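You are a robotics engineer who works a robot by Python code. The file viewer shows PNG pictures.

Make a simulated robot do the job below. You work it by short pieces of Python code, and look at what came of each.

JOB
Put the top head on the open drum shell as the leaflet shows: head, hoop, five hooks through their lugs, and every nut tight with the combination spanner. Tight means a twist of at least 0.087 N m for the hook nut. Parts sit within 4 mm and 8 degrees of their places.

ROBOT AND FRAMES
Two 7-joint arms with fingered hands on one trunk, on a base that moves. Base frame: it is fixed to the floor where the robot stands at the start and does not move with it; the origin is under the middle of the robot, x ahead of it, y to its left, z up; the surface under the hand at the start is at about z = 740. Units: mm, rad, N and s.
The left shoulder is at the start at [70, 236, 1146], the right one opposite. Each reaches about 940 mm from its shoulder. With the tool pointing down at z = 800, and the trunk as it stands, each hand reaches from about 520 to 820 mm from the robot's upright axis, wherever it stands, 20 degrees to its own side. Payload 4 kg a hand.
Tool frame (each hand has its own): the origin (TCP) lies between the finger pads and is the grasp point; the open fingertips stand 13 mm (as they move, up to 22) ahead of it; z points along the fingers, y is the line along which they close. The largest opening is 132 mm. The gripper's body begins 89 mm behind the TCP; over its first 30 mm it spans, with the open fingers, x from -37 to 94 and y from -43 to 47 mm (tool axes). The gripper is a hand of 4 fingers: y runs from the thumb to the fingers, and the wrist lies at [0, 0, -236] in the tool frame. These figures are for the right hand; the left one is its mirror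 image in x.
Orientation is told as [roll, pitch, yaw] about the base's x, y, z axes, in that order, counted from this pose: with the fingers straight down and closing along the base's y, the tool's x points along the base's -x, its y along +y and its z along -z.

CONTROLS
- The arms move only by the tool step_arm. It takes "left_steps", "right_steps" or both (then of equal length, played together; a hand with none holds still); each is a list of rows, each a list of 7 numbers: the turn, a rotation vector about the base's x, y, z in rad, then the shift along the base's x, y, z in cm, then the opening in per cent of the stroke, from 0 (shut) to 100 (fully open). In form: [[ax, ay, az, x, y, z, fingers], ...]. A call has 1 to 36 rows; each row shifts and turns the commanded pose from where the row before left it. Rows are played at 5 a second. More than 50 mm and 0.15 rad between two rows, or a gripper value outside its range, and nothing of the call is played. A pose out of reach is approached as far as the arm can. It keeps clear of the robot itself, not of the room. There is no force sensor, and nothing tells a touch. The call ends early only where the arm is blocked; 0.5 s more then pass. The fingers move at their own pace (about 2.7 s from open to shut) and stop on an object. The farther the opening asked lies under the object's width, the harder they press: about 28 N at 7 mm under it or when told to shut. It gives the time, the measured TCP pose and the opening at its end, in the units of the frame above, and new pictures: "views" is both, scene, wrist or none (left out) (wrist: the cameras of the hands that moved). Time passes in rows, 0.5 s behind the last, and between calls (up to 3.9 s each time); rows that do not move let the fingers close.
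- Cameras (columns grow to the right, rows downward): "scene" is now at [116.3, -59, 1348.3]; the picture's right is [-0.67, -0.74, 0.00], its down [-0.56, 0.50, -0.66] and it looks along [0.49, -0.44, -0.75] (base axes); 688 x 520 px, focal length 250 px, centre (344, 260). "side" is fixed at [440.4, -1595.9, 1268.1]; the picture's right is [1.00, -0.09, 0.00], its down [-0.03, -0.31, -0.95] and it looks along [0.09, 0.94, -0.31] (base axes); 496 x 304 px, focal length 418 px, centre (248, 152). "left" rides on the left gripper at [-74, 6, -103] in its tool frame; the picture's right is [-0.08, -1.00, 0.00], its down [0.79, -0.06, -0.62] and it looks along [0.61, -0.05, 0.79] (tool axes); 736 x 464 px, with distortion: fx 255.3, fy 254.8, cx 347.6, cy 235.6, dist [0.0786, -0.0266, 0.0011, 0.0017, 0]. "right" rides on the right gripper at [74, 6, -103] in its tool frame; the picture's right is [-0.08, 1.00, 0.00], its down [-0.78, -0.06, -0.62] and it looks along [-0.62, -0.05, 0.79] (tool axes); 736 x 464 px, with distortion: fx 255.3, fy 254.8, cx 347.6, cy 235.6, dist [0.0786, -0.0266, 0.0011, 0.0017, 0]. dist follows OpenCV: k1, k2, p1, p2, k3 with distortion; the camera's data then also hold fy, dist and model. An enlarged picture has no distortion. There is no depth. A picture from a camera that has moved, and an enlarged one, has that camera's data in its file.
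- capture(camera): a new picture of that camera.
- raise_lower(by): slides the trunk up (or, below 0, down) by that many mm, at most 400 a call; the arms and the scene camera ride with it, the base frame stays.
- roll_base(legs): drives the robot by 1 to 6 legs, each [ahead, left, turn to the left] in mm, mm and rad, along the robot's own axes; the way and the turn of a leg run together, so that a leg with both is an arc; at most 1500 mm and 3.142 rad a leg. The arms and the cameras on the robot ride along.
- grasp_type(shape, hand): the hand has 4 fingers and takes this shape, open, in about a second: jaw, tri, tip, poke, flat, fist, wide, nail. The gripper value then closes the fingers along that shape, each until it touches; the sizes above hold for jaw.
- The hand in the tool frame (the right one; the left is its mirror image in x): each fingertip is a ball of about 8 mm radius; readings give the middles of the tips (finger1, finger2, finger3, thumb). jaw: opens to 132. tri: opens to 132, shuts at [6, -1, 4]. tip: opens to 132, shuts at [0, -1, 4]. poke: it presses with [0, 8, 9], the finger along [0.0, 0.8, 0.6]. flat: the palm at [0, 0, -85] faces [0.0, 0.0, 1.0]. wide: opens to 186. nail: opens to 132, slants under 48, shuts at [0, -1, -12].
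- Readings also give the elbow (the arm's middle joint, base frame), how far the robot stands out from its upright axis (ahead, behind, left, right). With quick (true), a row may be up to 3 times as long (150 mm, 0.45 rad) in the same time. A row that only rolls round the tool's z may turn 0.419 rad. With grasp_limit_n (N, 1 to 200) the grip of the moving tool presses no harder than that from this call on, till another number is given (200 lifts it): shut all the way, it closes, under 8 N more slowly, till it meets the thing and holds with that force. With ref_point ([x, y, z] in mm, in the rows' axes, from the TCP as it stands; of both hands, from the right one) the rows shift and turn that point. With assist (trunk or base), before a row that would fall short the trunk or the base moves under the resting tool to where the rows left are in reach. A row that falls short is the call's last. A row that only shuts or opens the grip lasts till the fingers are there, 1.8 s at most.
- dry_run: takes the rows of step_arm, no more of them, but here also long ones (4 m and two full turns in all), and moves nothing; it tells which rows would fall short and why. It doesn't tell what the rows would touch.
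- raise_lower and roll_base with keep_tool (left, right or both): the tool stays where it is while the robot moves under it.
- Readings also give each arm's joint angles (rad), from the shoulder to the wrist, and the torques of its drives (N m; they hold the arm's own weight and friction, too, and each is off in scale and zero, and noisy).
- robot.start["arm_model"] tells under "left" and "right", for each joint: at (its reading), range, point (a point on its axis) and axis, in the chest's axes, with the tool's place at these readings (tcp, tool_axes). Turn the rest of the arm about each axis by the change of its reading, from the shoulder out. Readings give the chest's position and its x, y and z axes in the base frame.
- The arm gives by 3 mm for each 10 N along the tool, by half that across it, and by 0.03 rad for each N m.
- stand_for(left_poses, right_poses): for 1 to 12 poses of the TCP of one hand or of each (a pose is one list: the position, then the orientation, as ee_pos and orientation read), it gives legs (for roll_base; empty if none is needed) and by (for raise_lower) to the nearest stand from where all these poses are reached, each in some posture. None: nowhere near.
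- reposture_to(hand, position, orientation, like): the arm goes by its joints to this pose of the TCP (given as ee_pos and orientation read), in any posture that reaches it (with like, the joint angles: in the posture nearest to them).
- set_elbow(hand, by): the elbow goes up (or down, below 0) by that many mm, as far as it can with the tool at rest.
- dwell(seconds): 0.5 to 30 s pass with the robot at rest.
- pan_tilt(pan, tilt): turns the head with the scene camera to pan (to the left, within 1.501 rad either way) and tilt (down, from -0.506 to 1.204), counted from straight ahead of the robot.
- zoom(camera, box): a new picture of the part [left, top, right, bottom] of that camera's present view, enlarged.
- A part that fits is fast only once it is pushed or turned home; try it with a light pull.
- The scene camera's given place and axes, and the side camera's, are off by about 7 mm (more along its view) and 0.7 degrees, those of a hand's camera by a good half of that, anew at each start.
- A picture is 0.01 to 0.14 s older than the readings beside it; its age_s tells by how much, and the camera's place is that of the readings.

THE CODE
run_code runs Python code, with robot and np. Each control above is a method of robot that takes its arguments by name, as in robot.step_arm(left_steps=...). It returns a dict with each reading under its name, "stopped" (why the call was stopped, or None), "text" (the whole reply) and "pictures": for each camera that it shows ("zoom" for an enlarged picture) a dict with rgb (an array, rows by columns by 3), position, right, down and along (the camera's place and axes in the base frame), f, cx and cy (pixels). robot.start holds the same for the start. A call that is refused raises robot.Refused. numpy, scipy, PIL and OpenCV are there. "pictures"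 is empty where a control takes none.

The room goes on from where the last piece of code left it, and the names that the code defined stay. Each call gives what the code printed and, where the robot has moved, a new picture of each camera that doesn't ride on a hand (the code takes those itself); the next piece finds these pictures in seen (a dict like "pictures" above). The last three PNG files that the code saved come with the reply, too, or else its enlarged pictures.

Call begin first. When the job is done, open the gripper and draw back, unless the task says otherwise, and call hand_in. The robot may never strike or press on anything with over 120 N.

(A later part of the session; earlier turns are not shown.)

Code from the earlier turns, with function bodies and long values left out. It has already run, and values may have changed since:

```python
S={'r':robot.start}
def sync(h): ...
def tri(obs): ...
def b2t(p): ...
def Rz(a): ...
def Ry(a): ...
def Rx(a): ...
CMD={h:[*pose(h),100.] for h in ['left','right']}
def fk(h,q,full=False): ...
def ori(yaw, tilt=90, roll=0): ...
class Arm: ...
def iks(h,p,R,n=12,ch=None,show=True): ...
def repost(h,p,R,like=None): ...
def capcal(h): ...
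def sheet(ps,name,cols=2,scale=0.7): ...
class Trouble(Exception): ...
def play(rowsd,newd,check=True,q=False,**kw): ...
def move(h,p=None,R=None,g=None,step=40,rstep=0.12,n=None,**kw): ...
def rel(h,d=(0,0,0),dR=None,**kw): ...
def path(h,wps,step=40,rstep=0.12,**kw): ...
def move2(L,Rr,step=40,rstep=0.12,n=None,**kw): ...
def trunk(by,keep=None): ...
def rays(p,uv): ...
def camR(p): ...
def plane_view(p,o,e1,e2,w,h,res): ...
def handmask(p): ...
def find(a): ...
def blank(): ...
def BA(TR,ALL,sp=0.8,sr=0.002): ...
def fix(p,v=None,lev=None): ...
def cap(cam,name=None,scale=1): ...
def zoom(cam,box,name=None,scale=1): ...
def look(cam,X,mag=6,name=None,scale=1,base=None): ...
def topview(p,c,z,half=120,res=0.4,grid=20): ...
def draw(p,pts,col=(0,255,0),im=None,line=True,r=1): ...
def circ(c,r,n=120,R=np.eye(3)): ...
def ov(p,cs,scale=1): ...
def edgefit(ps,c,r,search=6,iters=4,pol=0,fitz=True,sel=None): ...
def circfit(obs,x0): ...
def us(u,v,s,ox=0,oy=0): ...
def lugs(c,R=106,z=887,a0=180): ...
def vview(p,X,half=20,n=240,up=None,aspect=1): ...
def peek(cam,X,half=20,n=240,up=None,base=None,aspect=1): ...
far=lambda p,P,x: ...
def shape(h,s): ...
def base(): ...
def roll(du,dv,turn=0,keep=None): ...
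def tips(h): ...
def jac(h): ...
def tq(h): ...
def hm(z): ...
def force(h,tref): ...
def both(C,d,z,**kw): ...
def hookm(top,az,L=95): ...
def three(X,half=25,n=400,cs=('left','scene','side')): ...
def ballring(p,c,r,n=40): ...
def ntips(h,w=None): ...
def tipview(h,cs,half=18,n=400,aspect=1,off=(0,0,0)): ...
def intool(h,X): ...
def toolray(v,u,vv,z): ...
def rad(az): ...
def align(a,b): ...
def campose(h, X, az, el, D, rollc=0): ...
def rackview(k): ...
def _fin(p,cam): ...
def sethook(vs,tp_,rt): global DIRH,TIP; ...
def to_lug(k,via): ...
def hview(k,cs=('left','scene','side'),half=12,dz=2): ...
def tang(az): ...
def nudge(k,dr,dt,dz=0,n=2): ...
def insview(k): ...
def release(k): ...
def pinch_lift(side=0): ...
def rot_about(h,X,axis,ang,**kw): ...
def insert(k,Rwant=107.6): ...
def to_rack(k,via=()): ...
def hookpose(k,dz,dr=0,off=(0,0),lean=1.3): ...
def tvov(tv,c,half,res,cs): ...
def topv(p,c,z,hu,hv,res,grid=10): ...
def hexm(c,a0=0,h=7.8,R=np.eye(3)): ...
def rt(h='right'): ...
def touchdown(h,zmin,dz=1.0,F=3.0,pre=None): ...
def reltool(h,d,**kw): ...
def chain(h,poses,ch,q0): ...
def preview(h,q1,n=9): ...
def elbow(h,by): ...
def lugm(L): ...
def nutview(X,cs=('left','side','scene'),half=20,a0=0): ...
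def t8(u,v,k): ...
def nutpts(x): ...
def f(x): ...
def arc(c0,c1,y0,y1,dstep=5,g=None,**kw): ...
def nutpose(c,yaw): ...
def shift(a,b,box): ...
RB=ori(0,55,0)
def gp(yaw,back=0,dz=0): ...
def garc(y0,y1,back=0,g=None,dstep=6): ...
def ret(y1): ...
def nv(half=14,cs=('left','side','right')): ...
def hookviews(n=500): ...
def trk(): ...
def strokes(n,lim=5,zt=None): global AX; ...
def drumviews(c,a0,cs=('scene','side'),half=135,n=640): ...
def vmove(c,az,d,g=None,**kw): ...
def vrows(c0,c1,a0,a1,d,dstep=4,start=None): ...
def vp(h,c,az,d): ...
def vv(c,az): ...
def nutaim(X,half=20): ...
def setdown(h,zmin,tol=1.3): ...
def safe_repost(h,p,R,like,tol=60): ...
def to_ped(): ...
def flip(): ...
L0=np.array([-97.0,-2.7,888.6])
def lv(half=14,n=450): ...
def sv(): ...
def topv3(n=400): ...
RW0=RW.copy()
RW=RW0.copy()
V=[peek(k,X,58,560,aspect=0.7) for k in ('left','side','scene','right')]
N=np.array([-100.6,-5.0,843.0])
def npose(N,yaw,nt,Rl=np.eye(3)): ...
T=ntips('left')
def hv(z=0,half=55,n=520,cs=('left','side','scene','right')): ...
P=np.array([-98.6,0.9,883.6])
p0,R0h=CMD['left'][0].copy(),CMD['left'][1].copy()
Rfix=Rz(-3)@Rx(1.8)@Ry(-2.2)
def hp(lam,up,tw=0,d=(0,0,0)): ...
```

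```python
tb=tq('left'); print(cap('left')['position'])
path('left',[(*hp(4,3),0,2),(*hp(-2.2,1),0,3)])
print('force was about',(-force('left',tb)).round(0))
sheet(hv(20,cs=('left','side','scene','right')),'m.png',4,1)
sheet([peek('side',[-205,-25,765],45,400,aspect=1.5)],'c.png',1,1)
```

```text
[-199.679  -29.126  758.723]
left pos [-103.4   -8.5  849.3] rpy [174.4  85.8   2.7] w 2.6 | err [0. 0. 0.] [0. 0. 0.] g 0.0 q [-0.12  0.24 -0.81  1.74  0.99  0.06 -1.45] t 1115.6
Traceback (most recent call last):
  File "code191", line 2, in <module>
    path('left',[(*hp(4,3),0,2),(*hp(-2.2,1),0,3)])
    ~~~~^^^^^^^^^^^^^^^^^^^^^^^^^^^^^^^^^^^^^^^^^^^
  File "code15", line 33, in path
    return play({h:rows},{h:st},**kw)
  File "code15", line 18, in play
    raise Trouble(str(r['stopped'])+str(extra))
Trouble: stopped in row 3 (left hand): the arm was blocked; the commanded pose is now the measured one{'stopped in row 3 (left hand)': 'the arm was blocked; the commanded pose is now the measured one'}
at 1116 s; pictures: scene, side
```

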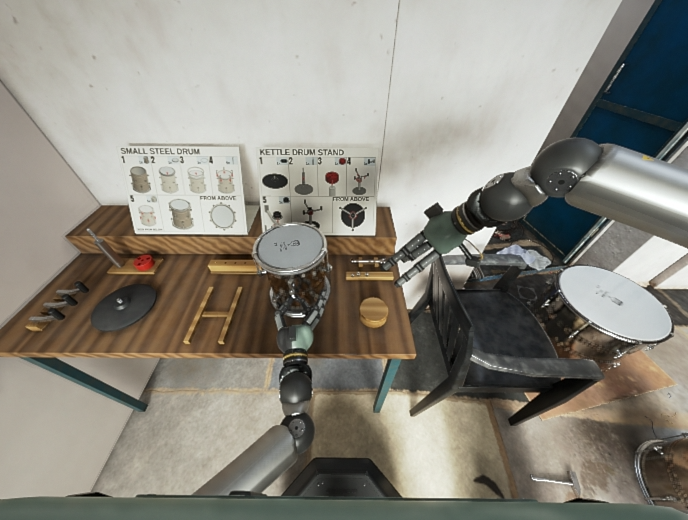

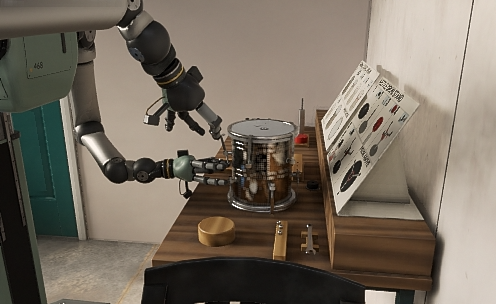

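```python
print('force was about',(-force('left',tb)).round(0), tb.round(1), tq('left').round(1)); print(cap('left')['position']); print(S['r']['text'][:600])
sheet(hv(20,cs=('left','side','scene','right')),'m.png',4,1)
sheet([peek('side',[-205,-25,765],45,400,aspect=1.5),peek('side',[9,1,900],135,400)],'c.png',2,1)
```

```text
force was about [-9. -1. 19.] [-0.5  5.   5.3 -7.2 -0.3 -3.1 -0.8] [ 8.5 -3.9  2.5  5.8  0.6  1.   0.1]
[-198.963  -27.594  762.101]
time_s: 1115.6
left_ee_pos: [487.3, -433.4, 849.3]
left_orientation: [3.043, 1.497, -0.177]
left_grip_width: 2.6
left_shape: tip
left_fingertips: [[-23.2, 81.6, 1.1], [-0.5, 7.3, 3.7], [23.1, 81.3, 2.7], [0.2, -12.0, 2.8]]
left_joint angles: [-0.12, 0.237, -0.813, 1.74, 0.986, 0.063, -1.449]
left_joint torques: [8.51, -3.86, 2.52, 5.79, 0.6, 0.99, 0.08]
left_elbow: [33.7, -170.9, 889.7]
right_ee_pos: [439.1, -722.0, 1027.5]
right_orientation: [-0.001, -0.61, 0.74]
right_grip_width: 29.6
right_shape: tip
right_fingertips: [[22.0, 100.9, -10.8], [-0.6, 21.2, 5.3], [-23.2, 103.1, -12.0], [0.2, -2
at 1116 s; pictures: m.png, c.png
```

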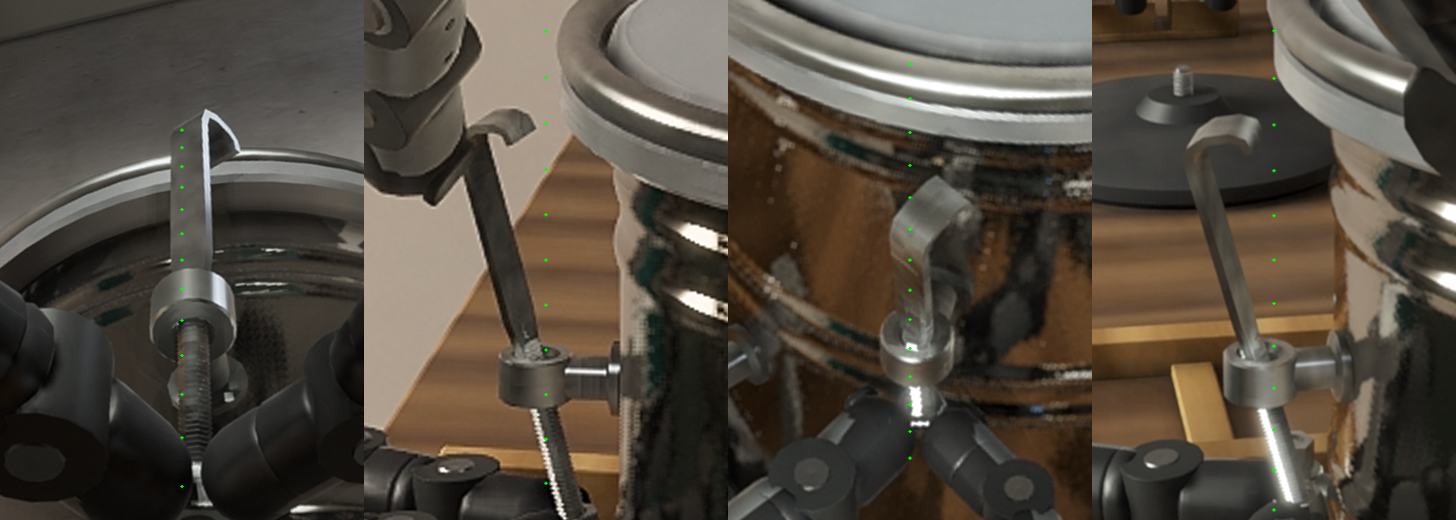

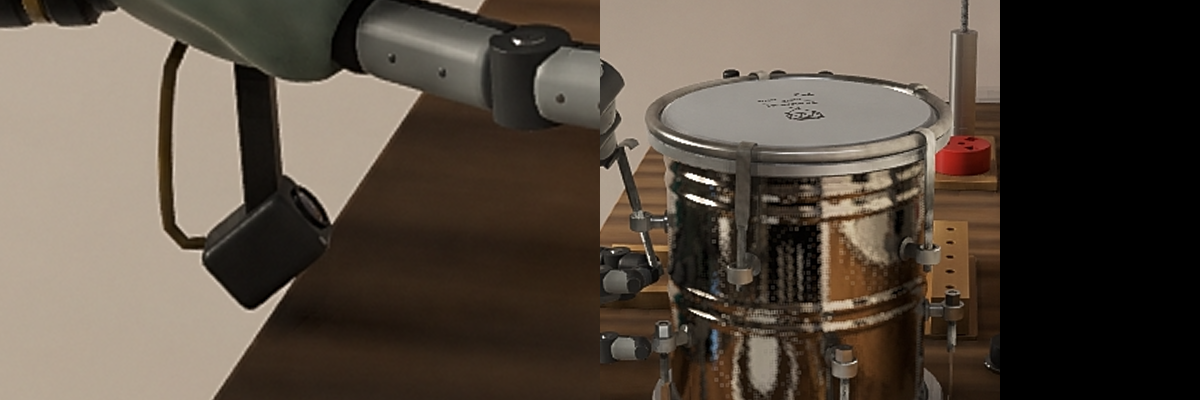

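```python
move('left',g=15,n=3,q=True)
RW15=Ry(19)@RW0
move('left',CMD['left'][0]+[-10,2,6],n=3); move('left',[-130,-4,850],Rz(5)@RW15,step=10,rstep=0.08)
sheet(hv(0),'m.png',4,1); V=[peek(k,L0+[0,0,-2],58,560,aspect=0.7) for k in ('left','side','scene','right')]
sheet(V,'m.png',4,1)
```

```text
left pos [-113.9   -4.7  856.6] rpy [179.9  83.2   8.4] w 21.6 | err [-0.5  1.9  1.3] [ 0.8 -2.5  0.3] g 15 q [-0.14  0.25 -0.82  1.75  1.01  0.12 -1.45] t 1118.9
left pos [-130.5   -2.7  850. ] rpy [  -1.8   77.6 -176.3] w 21.6 | err [-0.5  1.3  0. ] [ 0.6 -2.6  0.4] g 15 q [-0.2   0.32 -0.79  2.04  0.94 -0.34 -1.62] t 1120.4
at 1120 s; pictures: scene, side, m.png
```

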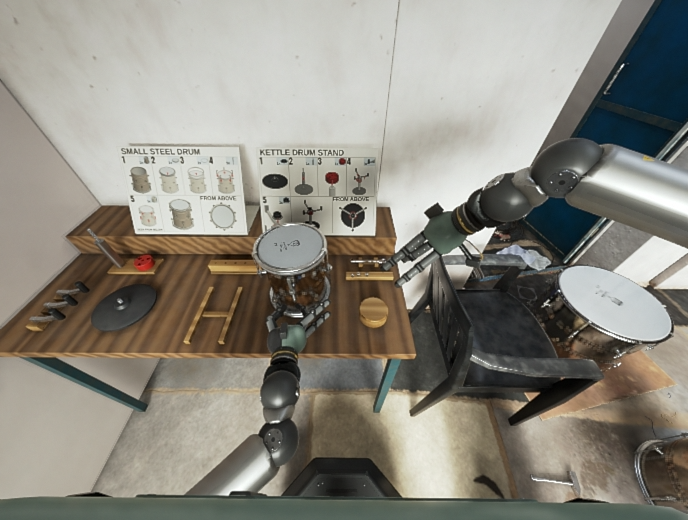

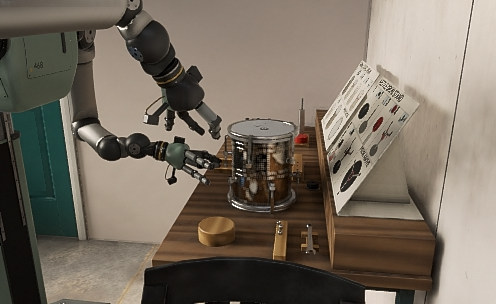

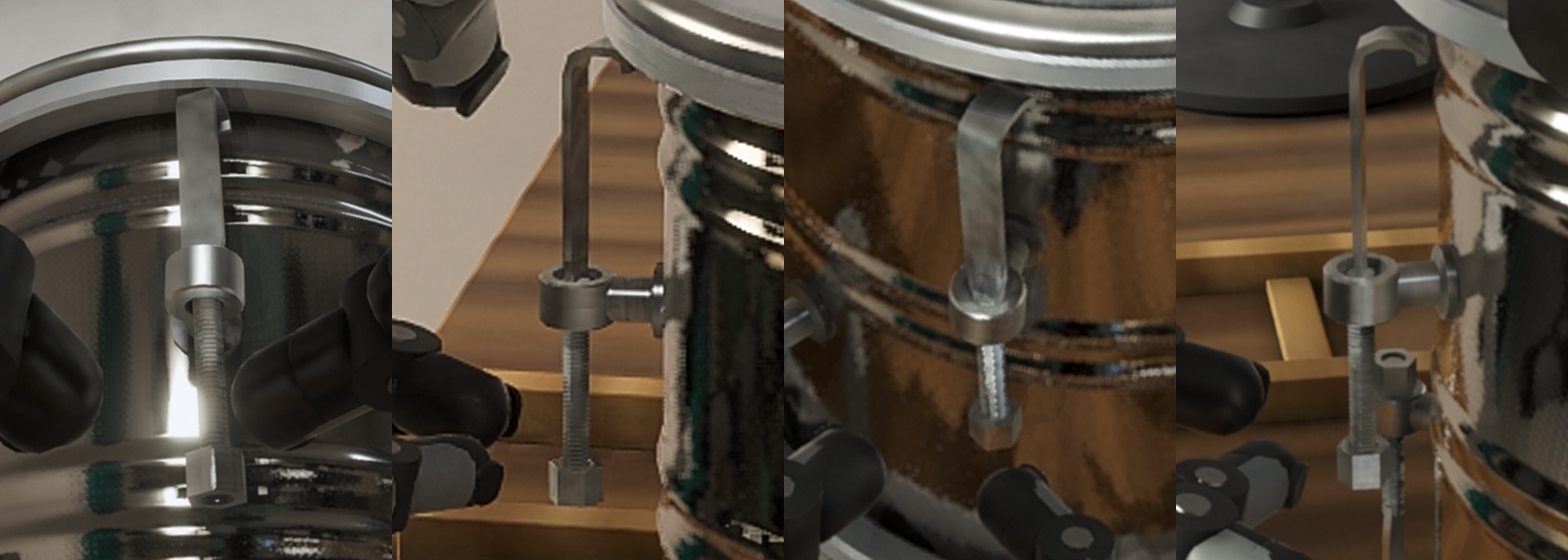

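```python
sync('left')
N,e=tri([(V[0],215,474),(V[1],184,482),(V[2],210,424),(V[3],182,463)]); Lg,e2=tri([(V[1],183,276),(V[2],204,285),(V[3],183,266)]); print(N,e,Lg,e2)
A=[peek(k,N,12,360) for k in ('left','side','scene')]+[peek(k,Lg+[3,0,46],14,360) for k in ('left','side','scene')]
sheet(A,'m.png',3,1)
for v in A[:3]: print(np.degrees(np.arctan2(v['along'][1],v['along'][0])).round(1))
```

```text
[-99.942  -6.537 843.852] [0.173 1.348 1.25  1.417] [-99.559  -5.134 889.284] [1.281 0.439 1.552]
4.4
100.5
18.9
at 1120 s; pictures: m.png
```

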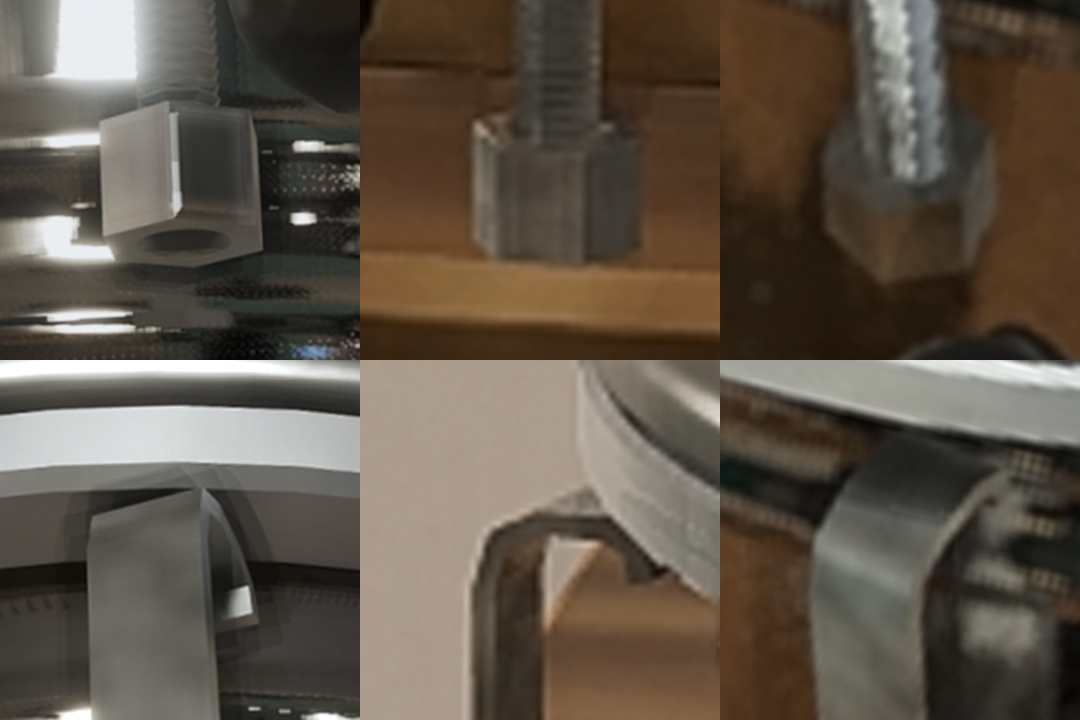

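```python
def bpose(B,R): return np.array(B,float)-R@np.array([0,-1.2,4.4]),R
Rg=Rz(1)@RW15; B=N+[0.3,0,-2.2]
path('left',[(*bpose(B+[-14,0,2],Rg),15),(*bpose(B,Rg),15,4)],step=10)
T=ntips('left'); print((T.mean(0)-N).round(1), cap('left')['position'].round(0))
sheet([ov(v,[T,[N]]) for v in [peek(k,N,22,420) for k in ('left','side','scene')]],'m.png',3,1)
```

```text
left pos [-102.5   -7.9  843.2] rpy [   0.8   74.9 -178.3] w 21.6 | err [ 1.4 -0.1  0.4] [-0.2  0.1 -0.1] g 15 q [-0.13  0.36 -0.75  2.01  0.81 -0.44 -1.52] t 1121.9
[ 1.7 -0.2 -1.8] [-223.  -15.  793.]
at 1122 s; pictures: scene, side, m.png
```

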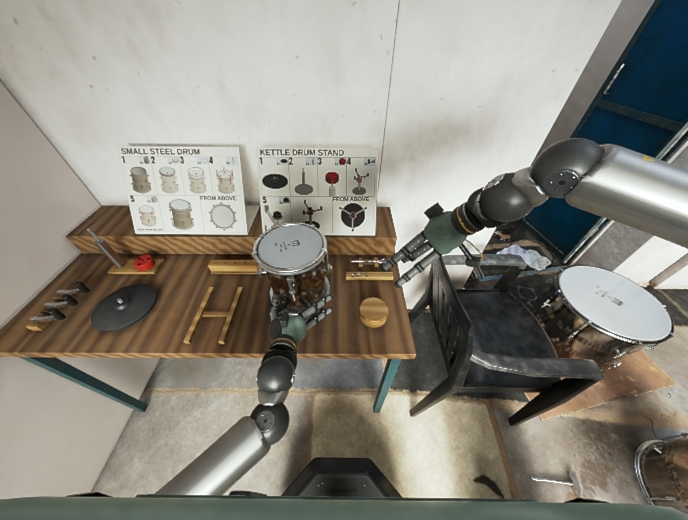

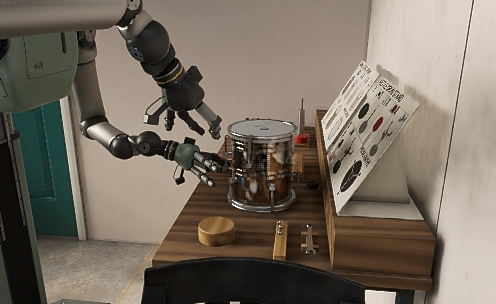

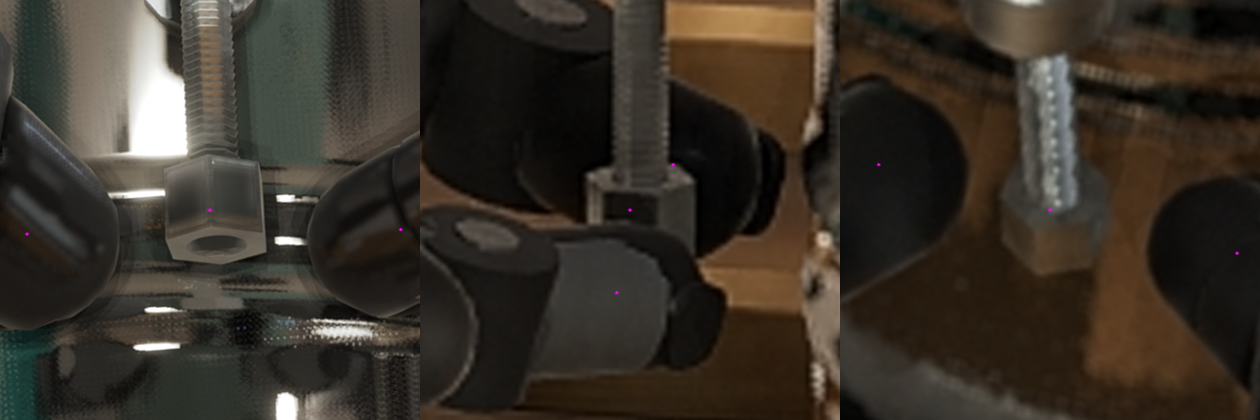

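```python
rel('left',[-0.5,0,0.3],n=1,q=True)
path('left',[(None,None,0,2),(None,None,0,5)],grasp_limit_n=6); print(np.array(S['r']['left_fingertips']).round(1))
L0=np.array([-99.3,-5.3,888.6])
sheet(hv(0),'m.png',4,1)
```

```text
left pos [-102.5   -8.1  843.1] rpy [   0.9   74.9 -178.3] w 7.3 | err [ 1.8 -0.3  0. ] [-0.2  0.1 -0.2] g 0 q [-0.13  0.36 -0.75  2.01  0.81 -0.44 -1.52] t 1124.6
[[-22.9  83.4   1.8]
 [  0.2  10.    5.1]
 [ 22.9  87.4  -0.4]
 [ -0.1 -13.    3. ]]
at 1125 s; pictures: scene, side, m.png
```

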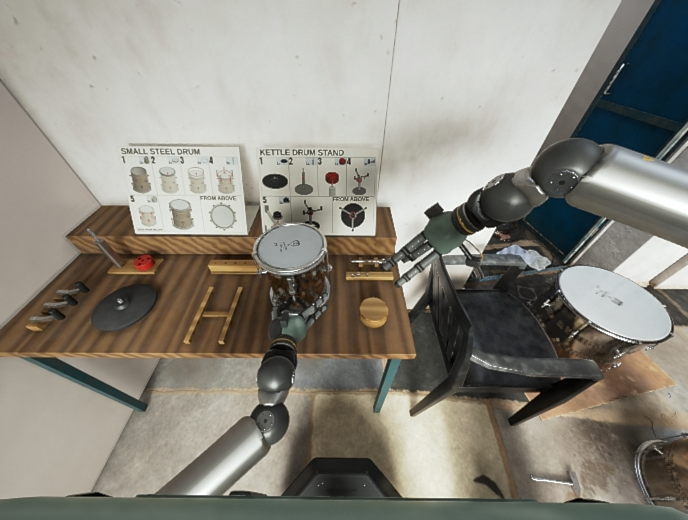

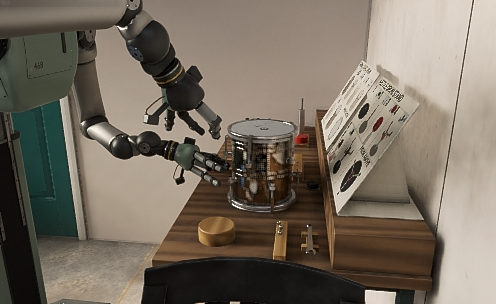

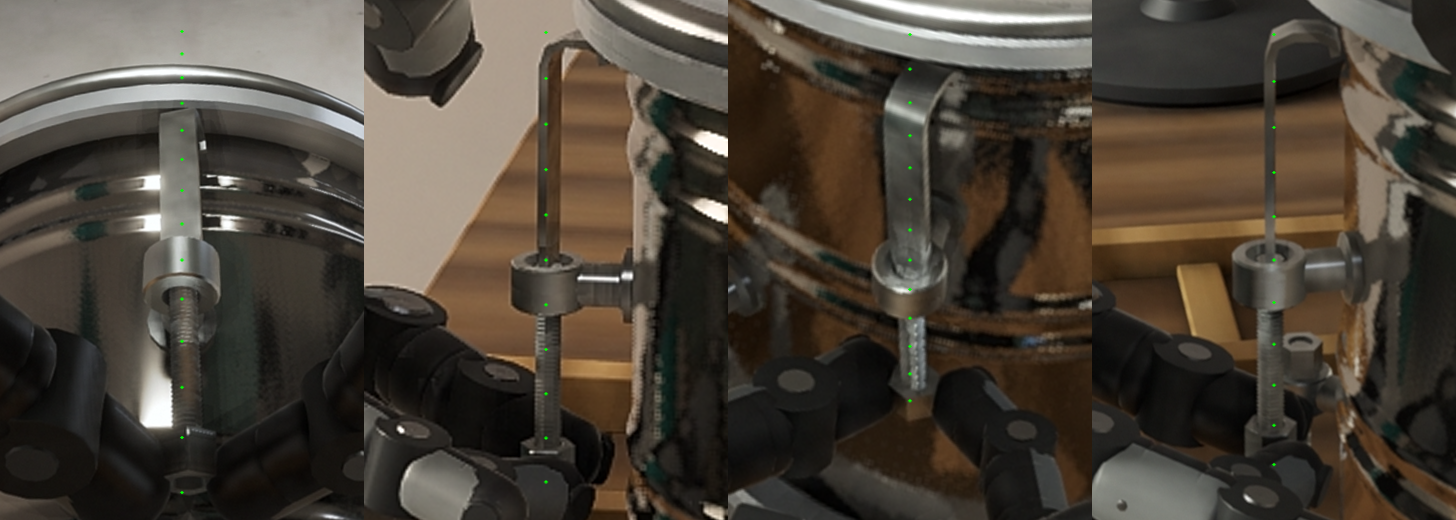

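```python
P=np.array([-100.3,-5.3,883.6]); p0,R0h=CMD['left'][0].copy(),CMD['left'][1].copy(); Rfix=Rx(1.3)
path('left',[(*hp(0,1.5,3),0,2),(*hp(5,3.5,6),0,4),(*hp(8.5,7,8),0,3)])
sheet(hv(20),'m.png',4,1)
```

```text
left pos [-98.4  -7.9 849.3] rpy [  -1.1   83.4 -172.6] w 7.3 | err [ 0.7 -0.5 -0.5] [ 0.2  0.  -0.5] g 0 q [-0.12  0.24 -0.79  1.88  0.97 -0.21 -1.57] t 1126.7
at 1127 s; pictures: scene, side, m.png
```

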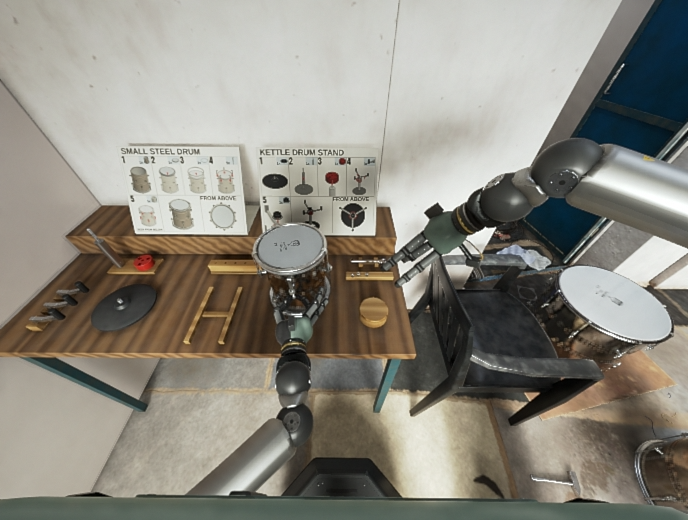

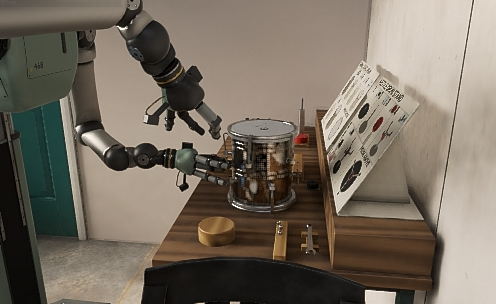

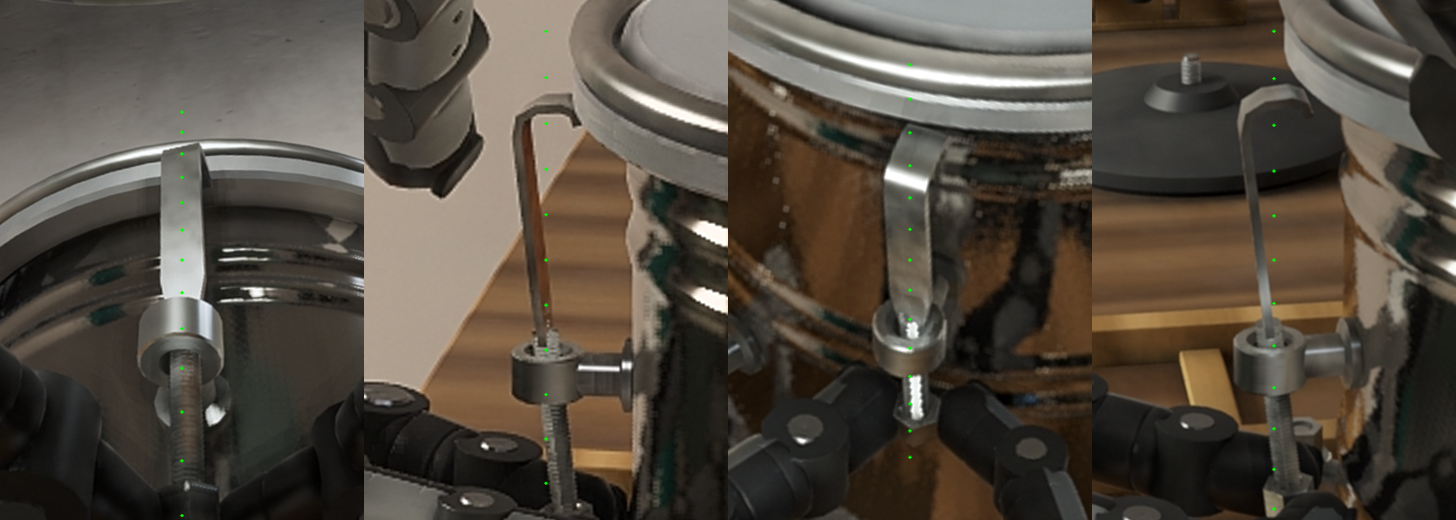

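```python
path('left',[(*hp(11.5,9,11,(-0.8,0,0)),0,3)])
a=[peek('side',L0+[3,0,62],20,400),peek('right',L0+[3,0,62],20,400),peek('side',L0+[3,0,-18],25,400)]
sheet(a,'m.png',3,1)
```

```text
left pos [-97.3  -8.8 851.8] rpy [  16.6   85.8 -151.7] w 7.4 | err [ 1.2 -1.1 -0.1] [-0.2  0.3 -0.3] g 0 q [-0.12  0.19 -0.79  1.83  1.02 -0.13 -1.56] t 1127.6
at 1128 s; pictures: scene, side, m.png
```

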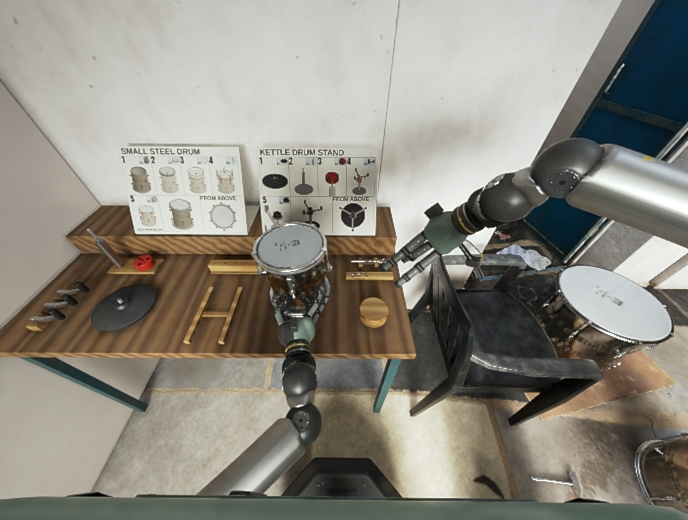

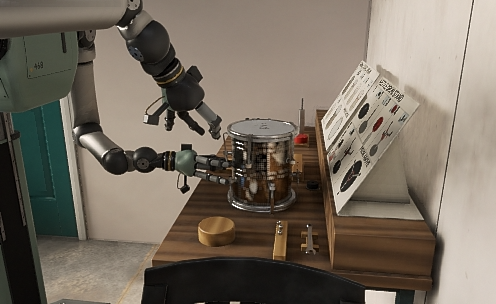

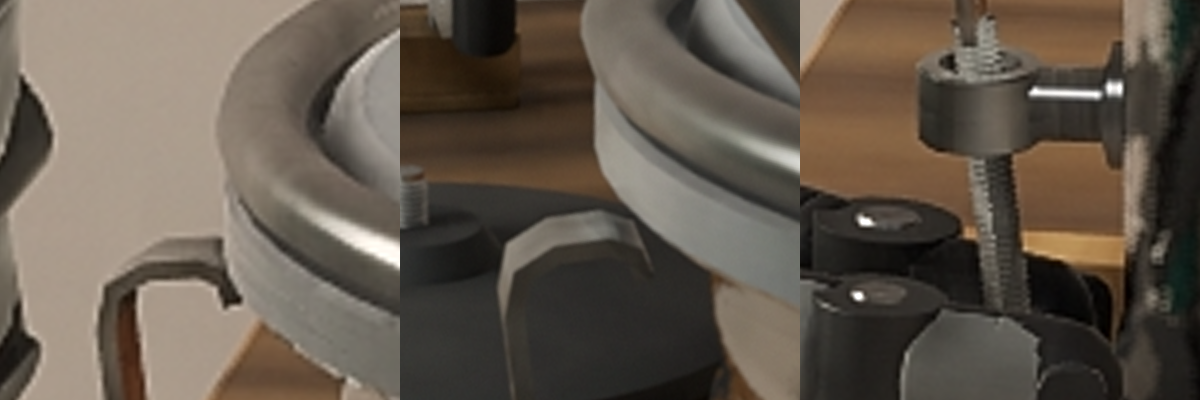

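```python
def ballmid(): return CMD['left'][0]+CMD['left'][1]@np.array([0,-1.2,4.4])
rot_about('left',ballmid(),[0,1,0],-2.5,n=2)
def three_v(z=62): return [peek('side',L0+[3,0,z],20,400),peek('scene',L0+[3,0,z],20,400),peek('side',L0+[3,0,-12],20,400)]
sheet(three_v(),'m.png',3,1)
```

```text
left pos [-97.4  -8.6 851.7] rpy [  48.4   87.8 -119.9] w 7.4 | err [ 1.  -1.  -0.1] [-0.1  0.2 -0.2] g 0 q [-0.12  0.19 -0.8   1.8   1.02 -0.07 -1.52] t 1128.3
at 1128 s; pictures: scene, side, m.png
```

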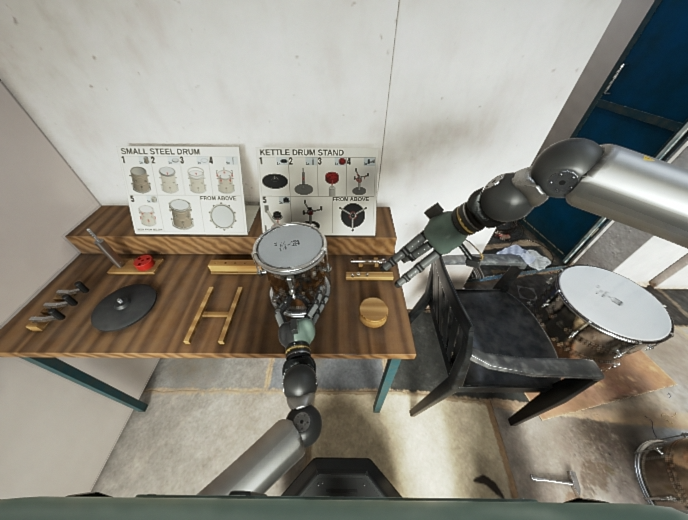

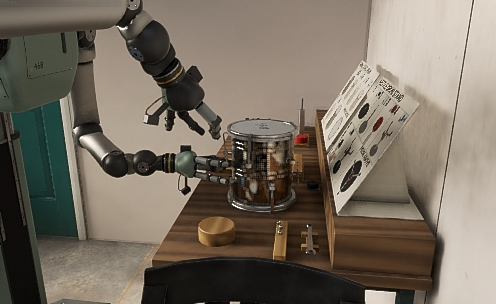

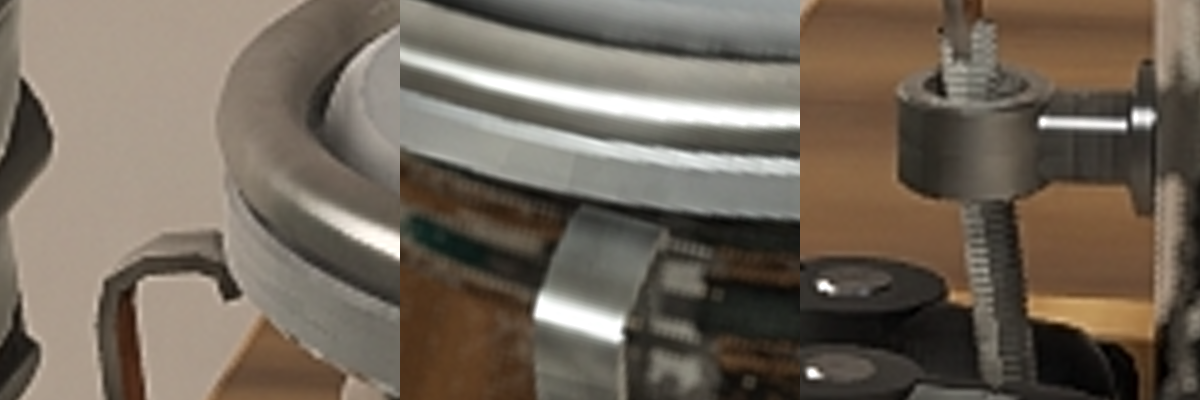

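```python
rel('left',[0.7,0,3.5],n=3)
sheet(three_v(),'m.png',3,1)
```

```text
left pos [-95.2  -8.4 856.3] rpy [  52.6   87.9 -115.9] w 6.6 | err [ 2.5 -0.8  1. ] [-0.1 -0.  -0.4] g 0 q [-0.11  0.19 -0.8   1.8   1.02 -0.08 -1.53] t 1129.0
at 1129 s; pictures: scene, side, m.png
```

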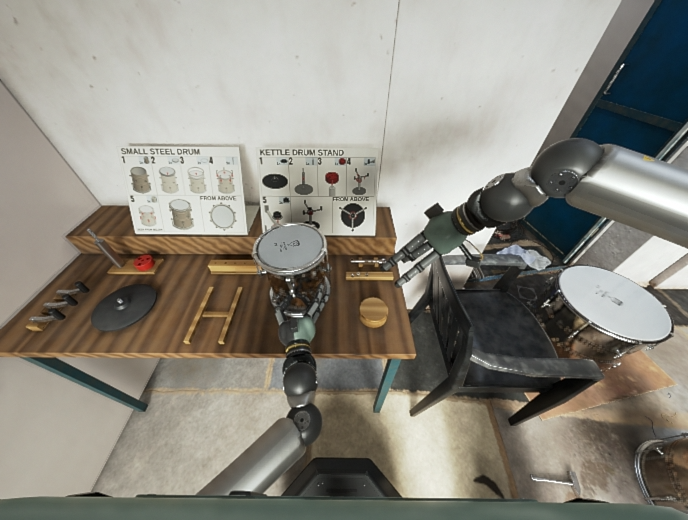

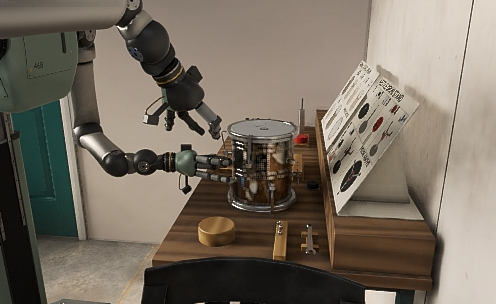

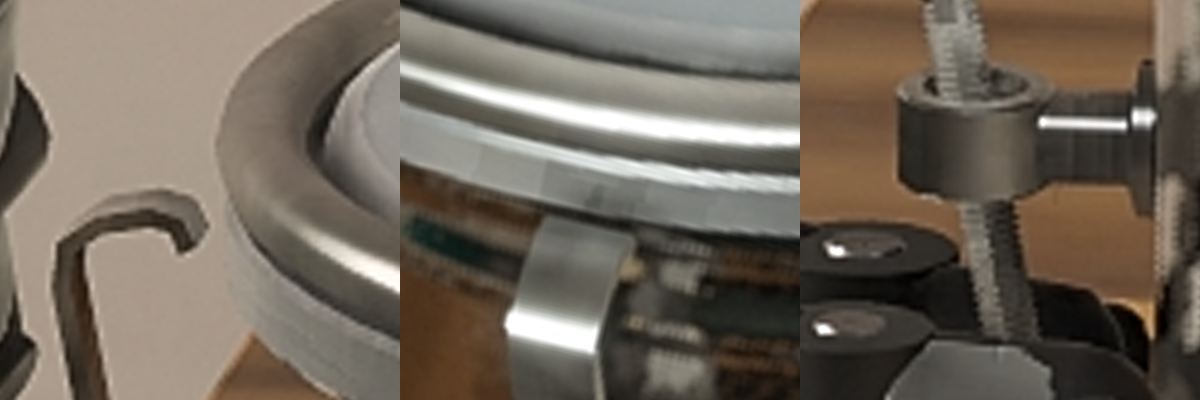

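```python
axv=np.array([-np.sin(np.radians(11)),0,np.cos(np.radians(11))])
rel('left',axv*14+[-0.3,0,0],n=5)
sheet(three_v(70)+[peek('left',L0+[0,0,-12],16,400)],'m.png',4,1)
```

```text
left pos [-99.   -7.8 868.7] rpy [  48.9   87.9 -119.5] w 6.0 | err [ 1.7 -0.2 -0.3] [ 0.1  0.1 -0.4] g 0 q [-0.12  0.19 -0.8   1.85  1.02 -0.1  -1.57] t 1130.7
at 1131 s; pictures: scene, side, m.png
```

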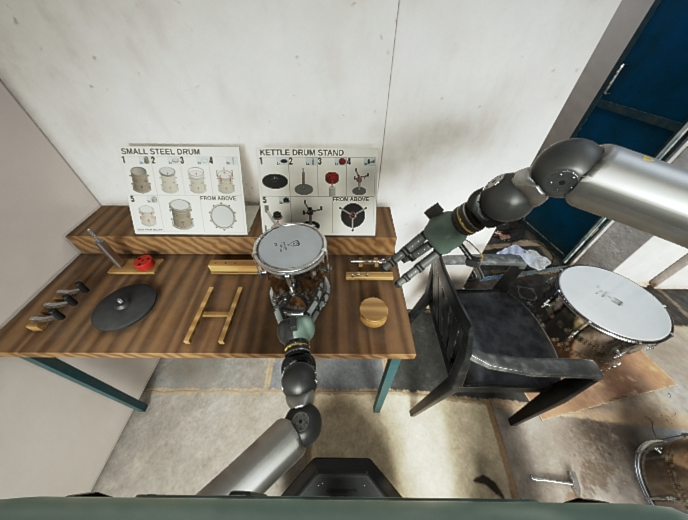

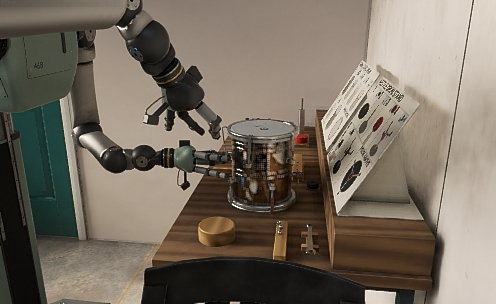

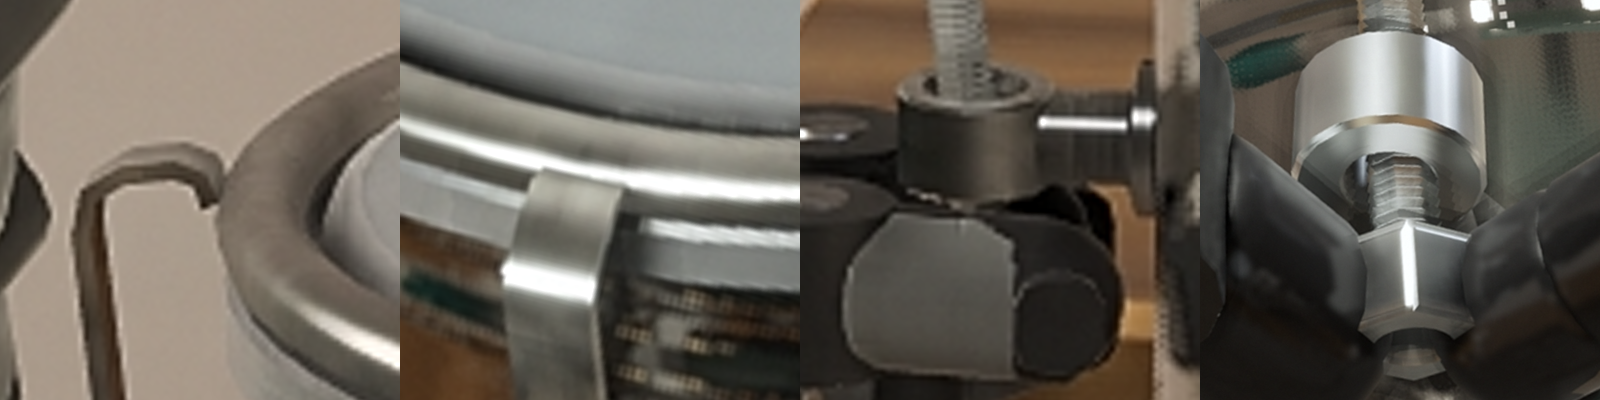

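```python
try:
    path('right',[([-150,-120,1020],ori(25,55,0),22),([-150,-20,995],ori(5,55,0),22),([-135,-5,975],RB,22)],step=30,rstep=0.1)
except Trouble as e: print(e)
print(b2t(S['r']['right_elbow']))
```

```text
right pos [-136.4   -4.4  974.7] rpy [ -0.3 -34.7   0. ] w 29.6 | err [-1.4  0.6 -0.3] [-0.3  0.3 -0.2] g 22 q [ 2.   -0.29 -1.92  1.66 -1.29 -0.19  1.95] t 1133.6
[-285.486 -255.429 1356.5  ]
at 1134 s; pictures: scene, side
```

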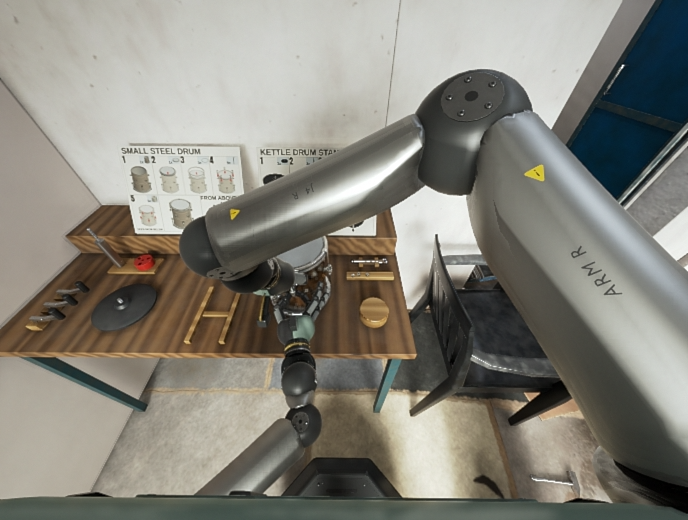

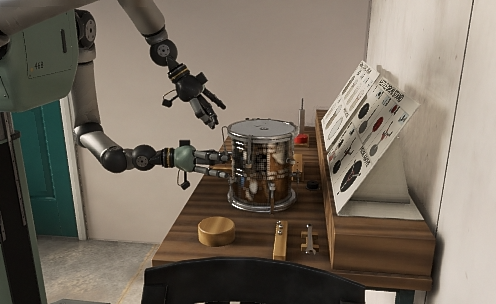

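```python
def rpose(Bm,R=None):
    R=RB if R is None else R; return np.array(Bm,float)-R@np.array([0,-1,4.4]),R
Bm=np.array([-104.3,-4.6,924.])
path('right',[(*rpose(Bm+[-12,0,14]),22),(*rpose(Bm),22,4)],step=15)
def bladeaim(z=924):
    T=ntips('right'); X=np.array([T.mean(0)[0],T.mean(0)[1],z])
    return [ov(peek(k,X,24,400),[T,[T.mean(0)]]) for k in ('right','side','left')]
sheet(bladeaim(),'m.png',3,1)
```

```text
right pos [-107.1   -2.6  928.3] rpy [ -0.2 -34.8   0.1] w 29.6 | err [-0.3  1.   0.7] [-0.1  0.2  0. ] g 22 q [ 1.9  -0.3  -2.01  1.54 -1.21 -0.26  1.86] t 1135.7
at 1136 s; pictures: scene, side, m.png
```

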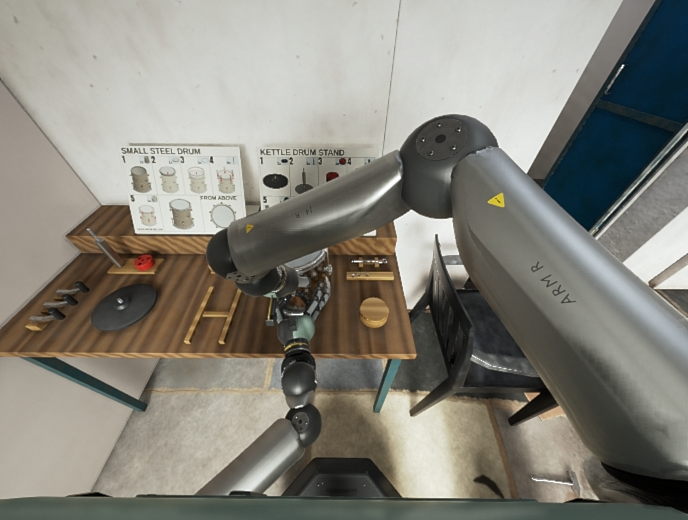

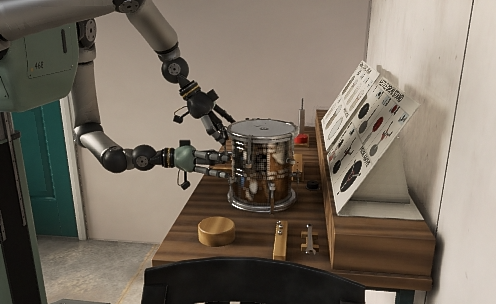

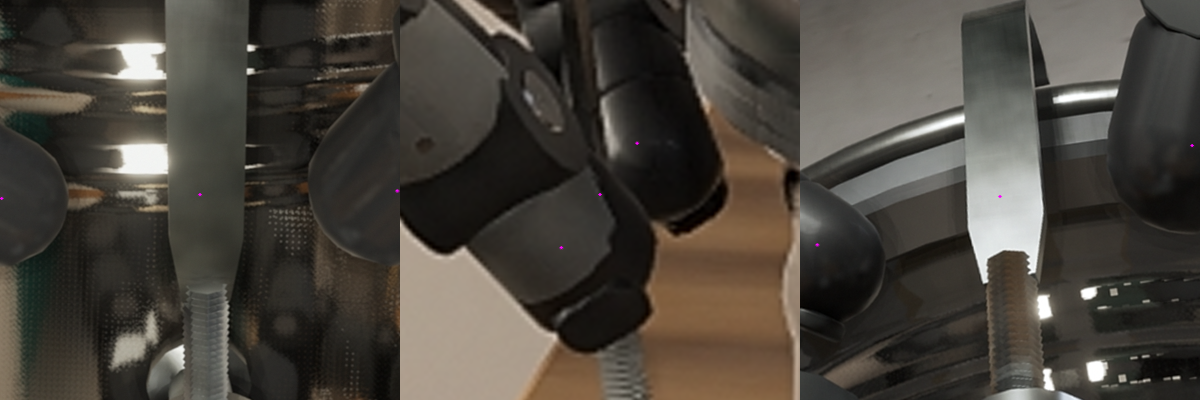

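```python
rel('right',[-2.8,-1.8,2.5],n=2)
move('right',g=10,n=3,q=True); a=bladeaim(926)
path('right',[(None,None,0,2),(None,None,0,4)],grasp_limit_n=7); b=bladeaim(926)
print(np.array(S['r']['right_fingertips']).round(1))
sheet(a+b,'m.png',3,0.9)
```

```text
right pos [-109.3   -5.1  930.2] rpy [ -0.3 -35.    0.3] w 29.6 | err [0.3 0.3 0.1] [-0.2  0.   0.2] g 22 q [ 1.91 -0.3  -2.    1.56 -1.22 -0.26  1.87] t 1136.4
right pos [-109.1   -4.9  929.9] rpy [ -0.1 -34.8   0.1] w 5.3 | err [ 0.5  0.5 -0.2] [-0.1  0.2  0. ] g 0 q [ 1.91 -0.3  -2.    1.56 -1.22 -0.26  1.87] t 1140.0
[[ 23.2  83.3   1.9]
 [ -0.2   9.9   5.1]
 [-23.4  84.5   2.3]
 [ -0.7 -11.6   2.7]]
at 1140 s; pictures: scene, side, m.png
```

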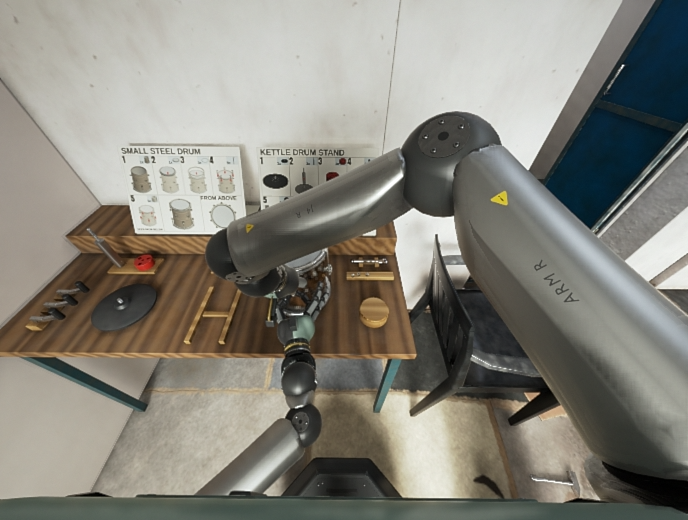

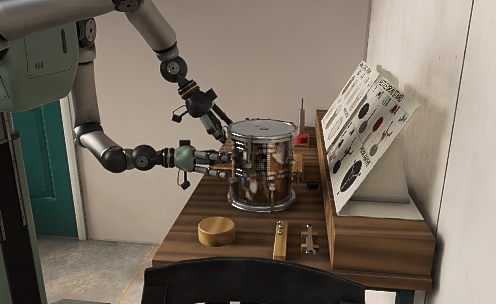

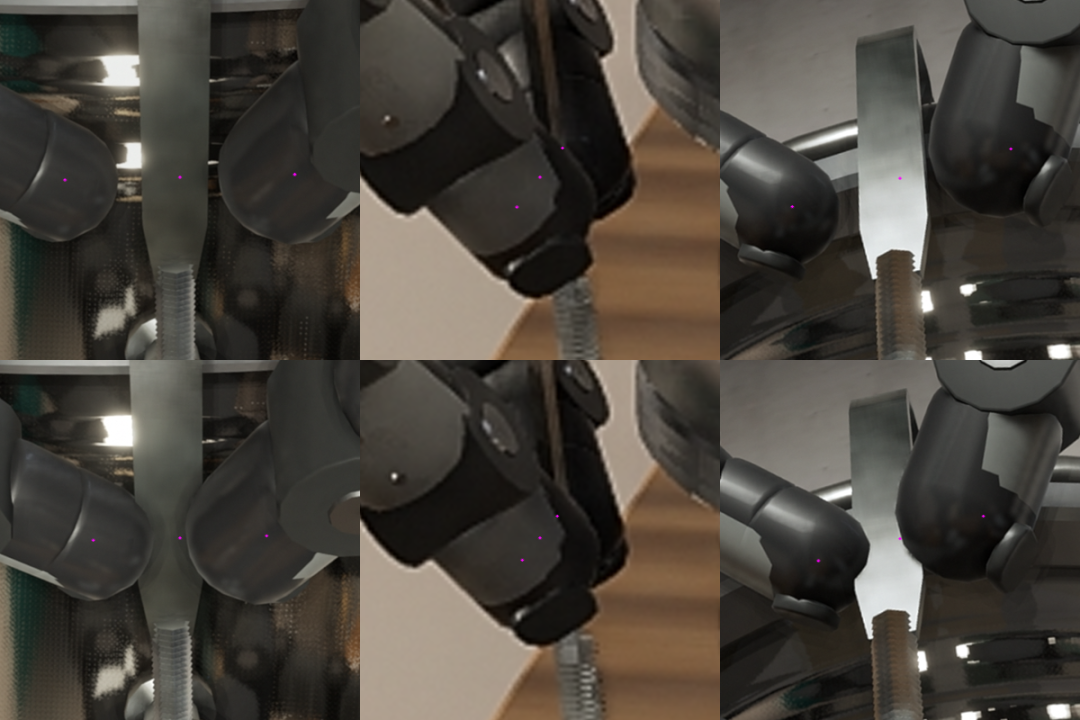

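```python
move('left',g=14,n=3,q=True); rel('left',[-3,0,-4],n=2,q=True)
def four(): return [peek('side',L0+[3,0,72],16,400),peek('right',L0+[3,0,70],16,400),peek('side',L0+[0,0,-12],16,400),peek('left',L0+[0,0,-12],16,400)]
a=four()
rel('right',[-0.6,0,5],n=3)
sheet(a+four(),'m.png',4,0.85)
```

```text
right pos [-110.5   -3.3  935.6] rpy [ -0.2 -34.8   0.1] w 5.3 | err [-0.3  2.1  0.5] [-0.2  0.2 -0. ] g 0 q [ 1.92 -0.3  -2.    1.57 -1.22 -0.25  1.87] t 1144.4
at 1144 s; pictures: scene, side, m.png
```

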